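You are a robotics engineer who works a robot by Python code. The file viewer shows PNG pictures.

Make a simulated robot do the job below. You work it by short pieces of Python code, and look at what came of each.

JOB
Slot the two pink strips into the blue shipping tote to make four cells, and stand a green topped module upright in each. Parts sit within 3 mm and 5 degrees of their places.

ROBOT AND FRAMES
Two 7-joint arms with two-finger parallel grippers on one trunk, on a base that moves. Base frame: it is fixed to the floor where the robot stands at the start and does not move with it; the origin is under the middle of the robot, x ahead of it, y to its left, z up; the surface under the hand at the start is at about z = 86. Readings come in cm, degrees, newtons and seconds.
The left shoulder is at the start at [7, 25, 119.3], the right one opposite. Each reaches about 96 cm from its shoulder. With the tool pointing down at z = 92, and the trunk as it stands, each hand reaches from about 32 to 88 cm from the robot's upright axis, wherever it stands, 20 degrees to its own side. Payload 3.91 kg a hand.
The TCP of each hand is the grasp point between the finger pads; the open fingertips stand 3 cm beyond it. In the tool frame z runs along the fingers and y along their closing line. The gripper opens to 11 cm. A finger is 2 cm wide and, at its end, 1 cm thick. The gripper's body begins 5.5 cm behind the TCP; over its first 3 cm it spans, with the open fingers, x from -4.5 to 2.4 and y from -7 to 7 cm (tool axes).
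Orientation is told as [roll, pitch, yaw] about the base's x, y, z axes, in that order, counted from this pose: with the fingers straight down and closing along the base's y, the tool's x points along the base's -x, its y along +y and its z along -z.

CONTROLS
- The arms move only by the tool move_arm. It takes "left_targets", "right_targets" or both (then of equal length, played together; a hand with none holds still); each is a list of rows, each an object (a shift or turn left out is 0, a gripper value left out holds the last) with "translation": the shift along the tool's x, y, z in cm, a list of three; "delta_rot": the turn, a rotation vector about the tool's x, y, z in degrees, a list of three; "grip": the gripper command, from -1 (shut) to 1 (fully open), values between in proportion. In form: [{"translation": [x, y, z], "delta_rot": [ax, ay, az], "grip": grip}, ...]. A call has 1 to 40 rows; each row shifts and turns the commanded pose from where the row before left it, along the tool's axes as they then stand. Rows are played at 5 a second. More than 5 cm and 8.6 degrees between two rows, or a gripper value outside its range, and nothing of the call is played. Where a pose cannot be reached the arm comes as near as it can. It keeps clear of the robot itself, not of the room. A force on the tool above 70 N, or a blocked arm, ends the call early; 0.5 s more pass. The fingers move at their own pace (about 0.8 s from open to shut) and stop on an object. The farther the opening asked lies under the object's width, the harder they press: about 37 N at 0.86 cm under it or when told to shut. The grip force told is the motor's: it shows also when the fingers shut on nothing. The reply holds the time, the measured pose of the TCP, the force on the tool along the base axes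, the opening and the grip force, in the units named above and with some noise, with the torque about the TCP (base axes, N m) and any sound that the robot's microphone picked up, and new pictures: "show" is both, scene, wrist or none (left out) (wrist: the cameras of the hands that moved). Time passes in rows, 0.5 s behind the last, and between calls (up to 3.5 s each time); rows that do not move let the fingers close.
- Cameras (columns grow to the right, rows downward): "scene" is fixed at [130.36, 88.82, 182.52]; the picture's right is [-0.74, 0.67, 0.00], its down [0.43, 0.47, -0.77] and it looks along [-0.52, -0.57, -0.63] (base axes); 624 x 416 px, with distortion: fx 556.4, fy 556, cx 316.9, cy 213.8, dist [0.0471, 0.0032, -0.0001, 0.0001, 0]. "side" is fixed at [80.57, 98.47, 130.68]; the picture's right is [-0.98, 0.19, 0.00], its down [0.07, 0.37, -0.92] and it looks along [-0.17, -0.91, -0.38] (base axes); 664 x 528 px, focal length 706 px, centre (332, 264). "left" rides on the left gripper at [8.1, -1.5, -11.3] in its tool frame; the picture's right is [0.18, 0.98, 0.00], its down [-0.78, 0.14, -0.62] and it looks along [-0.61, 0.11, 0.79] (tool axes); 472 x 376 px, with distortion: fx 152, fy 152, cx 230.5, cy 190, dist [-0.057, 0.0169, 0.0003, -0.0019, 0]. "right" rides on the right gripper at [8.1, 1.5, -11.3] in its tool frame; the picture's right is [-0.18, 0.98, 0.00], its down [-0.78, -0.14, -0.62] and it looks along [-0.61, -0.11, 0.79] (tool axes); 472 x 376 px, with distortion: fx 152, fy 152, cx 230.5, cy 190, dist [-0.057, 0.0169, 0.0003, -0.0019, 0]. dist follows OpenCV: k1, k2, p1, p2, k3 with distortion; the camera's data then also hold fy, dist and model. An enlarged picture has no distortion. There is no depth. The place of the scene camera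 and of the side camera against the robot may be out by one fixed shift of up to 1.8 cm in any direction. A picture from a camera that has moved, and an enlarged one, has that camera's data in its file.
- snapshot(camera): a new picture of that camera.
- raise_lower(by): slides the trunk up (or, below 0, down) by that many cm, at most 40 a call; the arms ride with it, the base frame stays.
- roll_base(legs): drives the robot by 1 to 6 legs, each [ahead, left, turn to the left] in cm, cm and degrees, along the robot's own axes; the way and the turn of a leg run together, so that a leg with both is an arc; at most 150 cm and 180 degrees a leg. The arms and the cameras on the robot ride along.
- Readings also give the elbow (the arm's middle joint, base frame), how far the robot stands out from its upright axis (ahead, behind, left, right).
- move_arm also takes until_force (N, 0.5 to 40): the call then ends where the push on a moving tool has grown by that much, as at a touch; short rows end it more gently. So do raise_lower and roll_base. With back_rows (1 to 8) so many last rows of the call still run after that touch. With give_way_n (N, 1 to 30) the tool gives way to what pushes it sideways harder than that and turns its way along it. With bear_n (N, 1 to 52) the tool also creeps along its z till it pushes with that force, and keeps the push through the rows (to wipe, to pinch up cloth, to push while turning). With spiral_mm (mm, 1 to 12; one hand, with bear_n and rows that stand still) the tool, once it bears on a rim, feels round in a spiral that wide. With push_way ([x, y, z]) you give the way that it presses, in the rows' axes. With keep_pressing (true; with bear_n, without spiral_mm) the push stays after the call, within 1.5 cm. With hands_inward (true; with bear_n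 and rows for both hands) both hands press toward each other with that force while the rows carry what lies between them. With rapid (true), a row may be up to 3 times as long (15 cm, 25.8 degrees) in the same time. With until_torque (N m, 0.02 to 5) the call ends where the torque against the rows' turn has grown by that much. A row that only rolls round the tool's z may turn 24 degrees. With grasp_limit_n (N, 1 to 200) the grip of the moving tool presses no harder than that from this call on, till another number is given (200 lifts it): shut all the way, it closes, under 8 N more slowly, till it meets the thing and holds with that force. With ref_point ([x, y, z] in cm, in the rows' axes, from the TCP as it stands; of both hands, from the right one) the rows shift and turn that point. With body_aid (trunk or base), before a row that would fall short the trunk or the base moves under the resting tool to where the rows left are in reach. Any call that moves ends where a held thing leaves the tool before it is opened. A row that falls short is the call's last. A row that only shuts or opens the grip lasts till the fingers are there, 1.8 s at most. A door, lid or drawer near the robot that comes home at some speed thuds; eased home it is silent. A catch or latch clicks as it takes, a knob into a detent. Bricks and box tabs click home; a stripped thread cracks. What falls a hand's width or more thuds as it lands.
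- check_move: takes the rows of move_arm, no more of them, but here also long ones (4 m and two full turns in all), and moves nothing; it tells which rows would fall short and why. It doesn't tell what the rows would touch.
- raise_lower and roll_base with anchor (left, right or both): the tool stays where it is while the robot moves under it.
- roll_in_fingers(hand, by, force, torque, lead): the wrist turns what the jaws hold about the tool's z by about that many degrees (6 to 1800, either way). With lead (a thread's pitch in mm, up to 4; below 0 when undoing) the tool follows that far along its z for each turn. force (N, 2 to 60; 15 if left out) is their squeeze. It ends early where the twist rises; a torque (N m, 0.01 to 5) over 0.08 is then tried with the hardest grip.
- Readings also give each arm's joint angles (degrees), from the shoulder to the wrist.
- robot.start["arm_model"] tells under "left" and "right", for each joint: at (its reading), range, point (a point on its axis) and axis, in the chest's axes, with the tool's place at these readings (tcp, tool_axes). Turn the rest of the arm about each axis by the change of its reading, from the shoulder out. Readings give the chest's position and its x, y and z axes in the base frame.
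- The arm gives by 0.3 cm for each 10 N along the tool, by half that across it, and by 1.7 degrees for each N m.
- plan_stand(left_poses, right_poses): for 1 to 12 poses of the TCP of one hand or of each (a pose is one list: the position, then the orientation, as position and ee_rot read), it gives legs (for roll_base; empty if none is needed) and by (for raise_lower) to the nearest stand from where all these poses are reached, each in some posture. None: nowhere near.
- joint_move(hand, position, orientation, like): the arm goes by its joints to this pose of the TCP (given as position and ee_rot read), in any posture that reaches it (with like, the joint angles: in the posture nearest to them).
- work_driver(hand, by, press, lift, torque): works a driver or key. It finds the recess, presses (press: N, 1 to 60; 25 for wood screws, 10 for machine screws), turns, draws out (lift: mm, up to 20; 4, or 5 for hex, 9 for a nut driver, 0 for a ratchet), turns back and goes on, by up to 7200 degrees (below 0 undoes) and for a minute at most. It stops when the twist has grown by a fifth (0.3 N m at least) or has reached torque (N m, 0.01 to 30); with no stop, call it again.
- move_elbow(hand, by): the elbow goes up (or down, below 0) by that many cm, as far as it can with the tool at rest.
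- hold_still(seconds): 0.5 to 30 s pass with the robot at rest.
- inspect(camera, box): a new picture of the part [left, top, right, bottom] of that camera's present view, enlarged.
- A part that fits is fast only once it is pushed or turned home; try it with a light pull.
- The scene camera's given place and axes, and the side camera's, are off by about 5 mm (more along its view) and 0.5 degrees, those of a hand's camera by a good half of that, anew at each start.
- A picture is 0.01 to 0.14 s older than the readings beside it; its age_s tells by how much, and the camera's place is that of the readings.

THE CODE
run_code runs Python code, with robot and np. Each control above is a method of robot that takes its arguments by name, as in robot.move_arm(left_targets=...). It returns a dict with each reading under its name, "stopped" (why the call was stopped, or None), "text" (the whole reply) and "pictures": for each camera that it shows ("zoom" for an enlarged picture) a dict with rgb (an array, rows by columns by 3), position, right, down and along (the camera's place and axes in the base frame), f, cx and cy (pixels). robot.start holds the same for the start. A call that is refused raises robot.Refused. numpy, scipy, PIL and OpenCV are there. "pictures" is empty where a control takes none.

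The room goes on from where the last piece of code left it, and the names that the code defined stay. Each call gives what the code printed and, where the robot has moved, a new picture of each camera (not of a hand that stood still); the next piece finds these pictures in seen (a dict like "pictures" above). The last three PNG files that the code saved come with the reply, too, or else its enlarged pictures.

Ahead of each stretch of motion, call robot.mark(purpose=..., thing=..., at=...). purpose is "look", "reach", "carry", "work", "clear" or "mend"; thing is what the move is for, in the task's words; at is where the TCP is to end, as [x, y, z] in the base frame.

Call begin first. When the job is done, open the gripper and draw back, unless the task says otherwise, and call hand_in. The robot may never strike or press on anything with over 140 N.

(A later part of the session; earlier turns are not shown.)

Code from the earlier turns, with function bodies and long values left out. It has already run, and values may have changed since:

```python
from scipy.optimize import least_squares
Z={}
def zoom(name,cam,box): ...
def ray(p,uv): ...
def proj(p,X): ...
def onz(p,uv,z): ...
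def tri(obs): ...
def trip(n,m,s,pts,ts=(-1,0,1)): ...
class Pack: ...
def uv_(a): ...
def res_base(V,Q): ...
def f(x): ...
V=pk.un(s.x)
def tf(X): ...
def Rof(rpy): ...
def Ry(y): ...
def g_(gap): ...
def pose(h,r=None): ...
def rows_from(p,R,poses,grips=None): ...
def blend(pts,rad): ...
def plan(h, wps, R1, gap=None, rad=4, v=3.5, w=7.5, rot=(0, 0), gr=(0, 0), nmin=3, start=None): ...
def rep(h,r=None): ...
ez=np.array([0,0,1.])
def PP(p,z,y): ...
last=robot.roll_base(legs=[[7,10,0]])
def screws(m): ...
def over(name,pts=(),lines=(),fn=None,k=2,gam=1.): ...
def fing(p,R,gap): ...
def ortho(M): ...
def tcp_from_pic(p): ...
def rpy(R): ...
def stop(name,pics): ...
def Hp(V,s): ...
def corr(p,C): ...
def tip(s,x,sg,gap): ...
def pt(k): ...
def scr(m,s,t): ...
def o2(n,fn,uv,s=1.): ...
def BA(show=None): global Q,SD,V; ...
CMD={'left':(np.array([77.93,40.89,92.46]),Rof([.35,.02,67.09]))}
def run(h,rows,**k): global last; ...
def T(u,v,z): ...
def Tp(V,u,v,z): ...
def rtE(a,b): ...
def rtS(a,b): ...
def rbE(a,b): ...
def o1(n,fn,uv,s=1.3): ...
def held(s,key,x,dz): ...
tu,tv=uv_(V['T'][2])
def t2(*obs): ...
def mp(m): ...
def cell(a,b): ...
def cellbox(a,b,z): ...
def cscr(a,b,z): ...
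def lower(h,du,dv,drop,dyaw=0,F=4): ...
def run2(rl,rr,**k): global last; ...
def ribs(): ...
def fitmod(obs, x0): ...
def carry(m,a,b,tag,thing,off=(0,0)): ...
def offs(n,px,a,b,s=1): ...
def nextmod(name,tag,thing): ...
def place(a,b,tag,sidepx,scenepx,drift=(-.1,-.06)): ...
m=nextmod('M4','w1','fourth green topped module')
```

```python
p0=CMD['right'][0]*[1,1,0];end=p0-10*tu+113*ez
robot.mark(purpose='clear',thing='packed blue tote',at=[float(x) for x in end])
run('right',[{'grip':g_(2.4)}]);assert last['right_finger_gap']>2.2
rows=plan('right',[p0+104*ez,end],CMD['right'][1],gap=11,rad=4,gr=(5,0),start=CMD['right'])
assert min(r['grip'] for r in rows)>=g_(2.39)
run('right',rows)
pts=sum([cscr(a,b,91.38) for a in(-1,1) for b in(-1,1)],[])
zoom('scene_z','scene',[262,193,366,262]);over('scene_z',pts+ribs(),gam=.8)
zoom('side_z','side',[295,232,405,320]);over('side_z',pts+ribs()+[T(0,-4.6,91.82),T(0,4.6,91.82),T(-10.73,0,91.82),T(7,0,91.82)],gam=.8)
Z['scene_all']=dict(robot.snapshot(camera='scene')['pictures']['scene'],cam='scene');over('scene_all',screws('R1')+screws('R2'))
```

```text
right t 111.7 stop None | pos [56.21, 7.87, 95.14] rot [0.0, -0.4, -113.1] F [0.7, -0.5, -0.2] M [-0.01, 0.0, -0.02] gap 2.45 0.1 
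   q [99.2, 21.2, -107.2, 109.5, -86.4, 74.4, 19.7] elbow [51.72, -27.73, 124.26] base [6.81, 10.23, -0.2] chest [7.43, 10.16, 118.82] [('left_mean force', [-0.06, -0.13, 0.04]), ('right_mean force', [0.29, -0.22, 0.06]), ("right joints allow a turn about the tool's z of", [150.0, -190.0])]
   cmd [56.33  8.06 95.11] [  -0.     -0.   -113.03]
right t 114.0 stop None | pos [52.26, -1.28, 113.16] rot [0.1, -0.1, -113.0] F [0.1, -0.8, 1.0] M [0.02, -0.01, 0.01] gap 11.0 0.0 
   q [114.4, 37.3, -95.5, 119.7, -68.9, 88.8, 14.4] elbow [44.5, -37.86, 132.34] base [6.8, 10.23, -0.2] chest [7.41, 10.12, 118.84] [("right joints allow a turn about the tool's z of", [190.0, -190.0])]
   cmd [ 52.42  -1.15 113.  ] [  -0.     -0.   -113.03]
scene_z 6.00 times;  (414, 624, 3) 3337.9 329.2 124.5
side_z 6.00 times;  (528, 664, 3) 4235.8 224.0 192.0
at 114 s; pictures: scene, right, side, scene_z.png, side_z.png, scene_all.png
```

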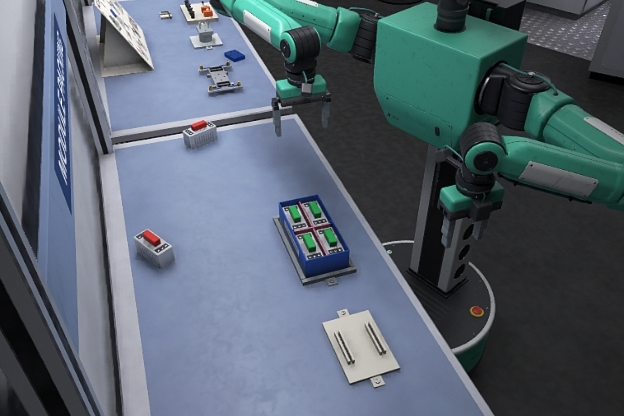

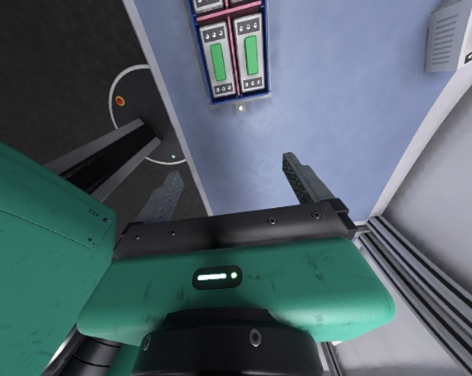

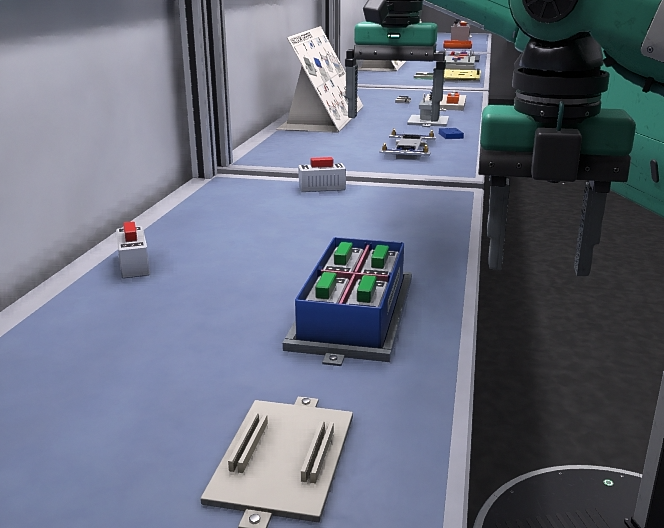

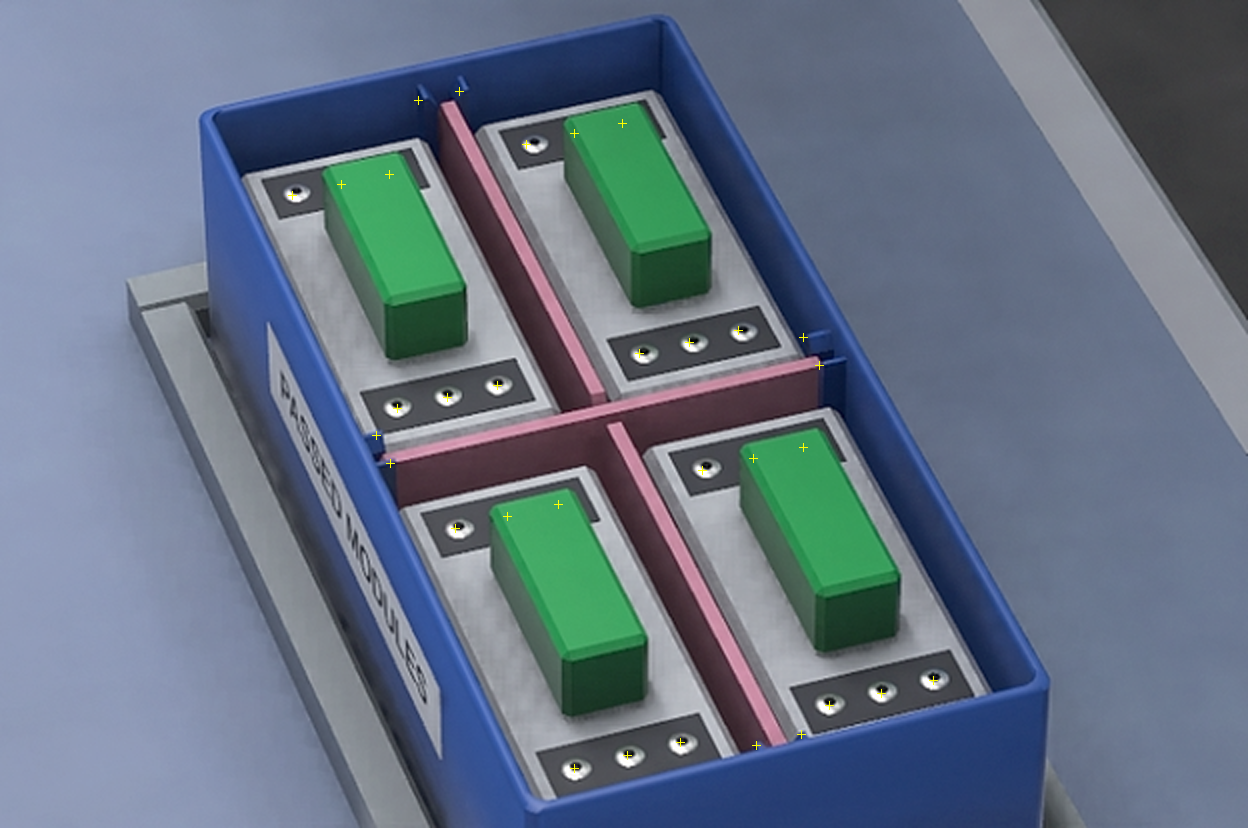

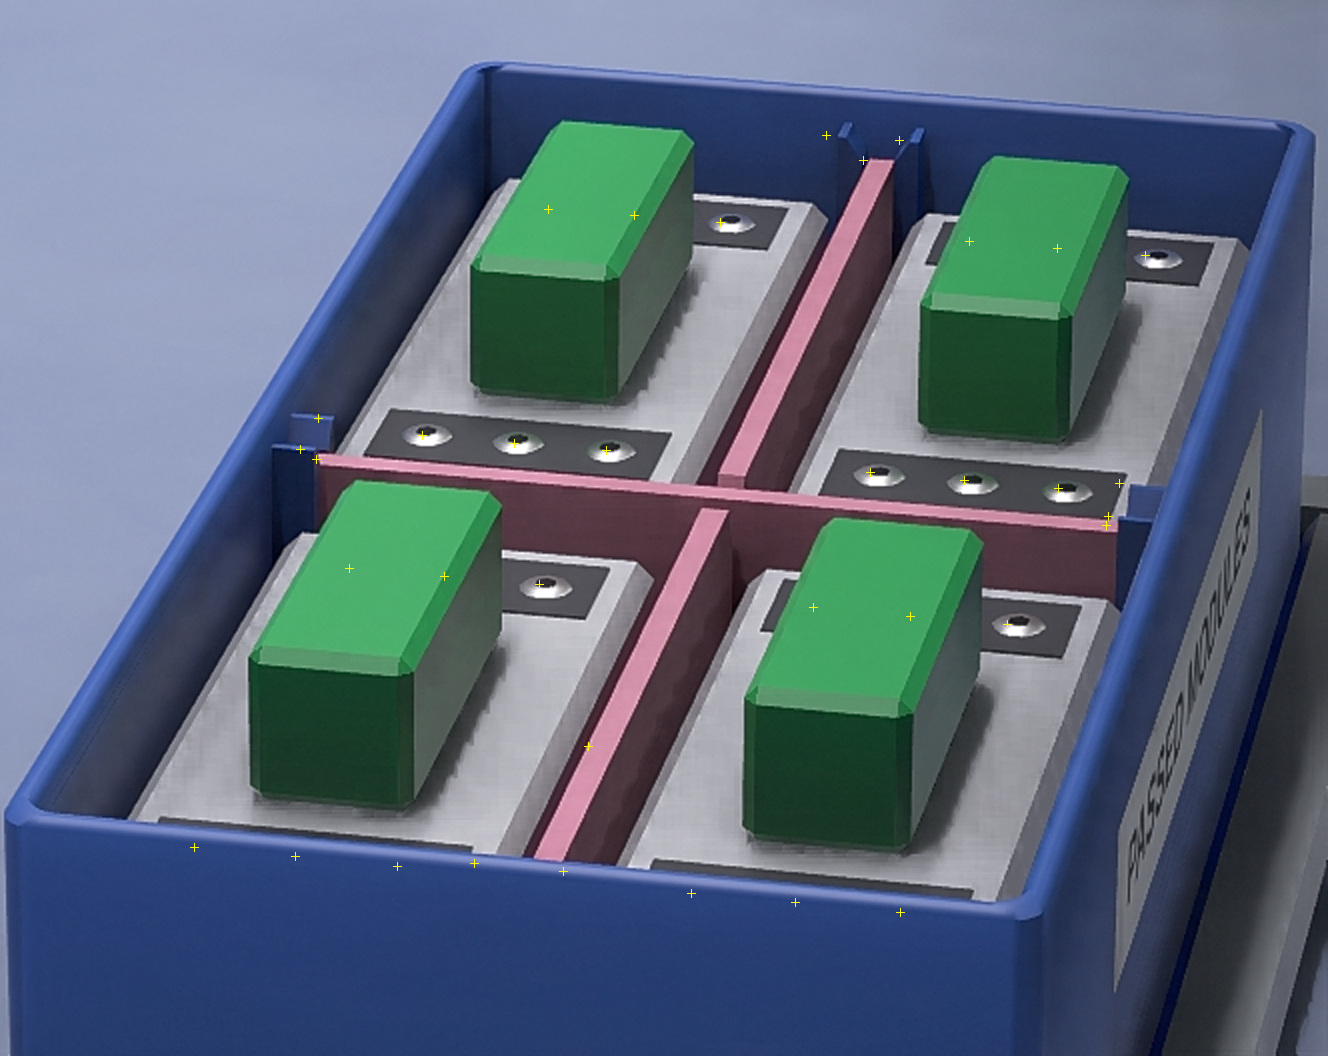

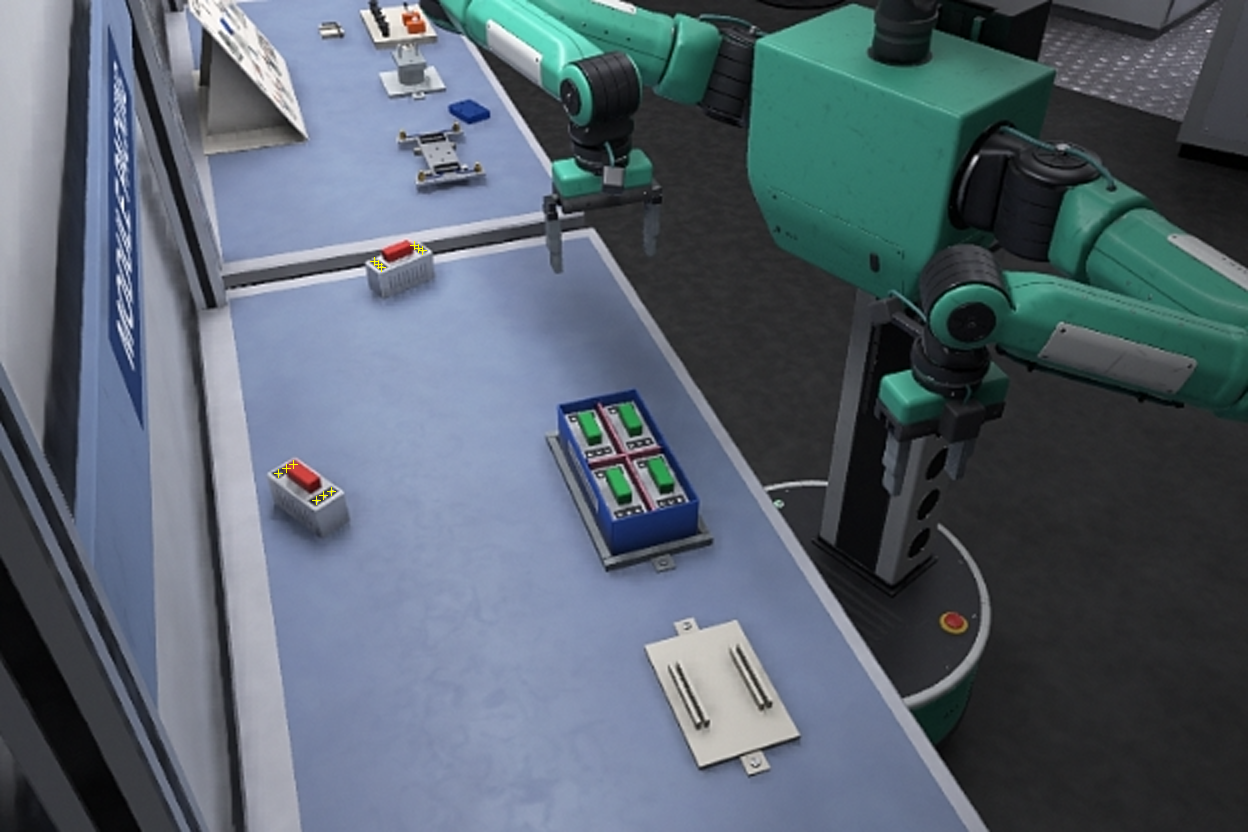

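```python
ob=[('side_z',rtE(-1,-1),(843,135)),('side_z',rtE(-1,1),(917,141)),('side_z',rtS(-1,-1),(333,418)),('side_z',rtS(1,-1),(316,449)),('side_z',rtS(-1,1),(1133,485)),('side_z',rtS(1,1),(1122,518)),
('scene_z',rtE(-1,-1),(428,98)),('scene_z',rtE(-1,1),(468,89)),('scene_z',rtS(-1,1),(809,335)),('scene_z',rtS(1,1),(825,362)),('scene_z',rtS(-1,-1),(382,433)),('scene_z',rtE(1,1),(803,735))]
def ft(x):
    V2=dict(V,T=x);return np.concatenate([proj(corr(Z[n],V),fn(V2))[0]-(np.array(uv)+.5)/2 for n,fn,uv in ob])
s=least_squares(ft,V['T']);print(V['T'],s.x,s.fun.std())
Tc=np.array([s.x[0],s.x[1],0]);tu,tv=uv_(s.x[2]);ty=s.x[2]
def tr(n,s_,px,ts=(-1,0,1)): return [(n,s_,t,q) for t,q in zip(ts,px)]
MO={(-1,-1):tr('scene_z',1,[(398,405),(448,394),(498,382)])+tr('scene_z',-1,[(297,191)])+tr('side_z',1,[(427,432),(519,440),(611,447)])+tr('side_z',-1,[(731,220)],(1,)),
(-1,1):tr('scene_z',1,[(644,351),(694,340),(744,329)])+tr('scene_z',-1,[(535,141)])+tr('side_z',1,[(879,472),(973,480),(1067,488)])+tr('side_z',-1,[(1158,255)],(1,)),
(1,-1):tr('scene_z',1,[(576,767),(630,754),(683,741)])+tr('scene_z',-1,[(459,526)])+tr('side_z',-1,[(546,584)],(1,)),
(1,1):tr('scene_z',1,[(830,702),(882,689),(934,677)])+tr('scene_z',-1,[(707,465)])+tr('side_z',-1,[(1018,622)],(1,))}
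for (a,b),o in MO.items():
    c=cell(a,b);x,sd=fitmod(o,[c[0],c[1],67,91.4]);print((a,b),'off cm',tf(np.array([x[0],x[1],x[3]]))-[a*5.67,b*2.67,91.38],'turn',round(x[2]-ty,2),round(sd,2))
print(t2(('side_z',(715,510)),('scene_z',(615,423))),t2(('side_z',(881,159)),('scene_z',(448,102))),t2(('side_z',(319,459)),('scene_z',(394,457))),t2(('side_z',(1117,526)),('scene_z',(818,361))))
```

```text
[60.99 12.15 66.97] [60.84 12.2  66.61] 0.534071719897911
(-1, -1) off cm [-0.03 -0.1   0.02] turn -0.27 0.19
(-1, 1) off cm [ 0.03 -0.05  0.02] turn -0.15 0.22
(1, -1) off cm [ 0.03 -0.05  0.01] turn 0.2 0.13
(1, 1) off cm [-0.07 -0.04  0.01] turn -0.24 0.18
(array([ 0.49,  0.03, 91.82]), array([0.01, 0.01])) (array([-10.75,   0.01,  91.85]), array([0.01, 0.01])) (array([ 0.17, -4.66, 91.92]), array([0.05, 0.05])) (array([ 0.12,  4.61, 91.91]), array([0.03, 0.03]))
at 114 s; pictures: none, as the robot has not moved
```

Request:
hand_in()

```text
Handed in.
```

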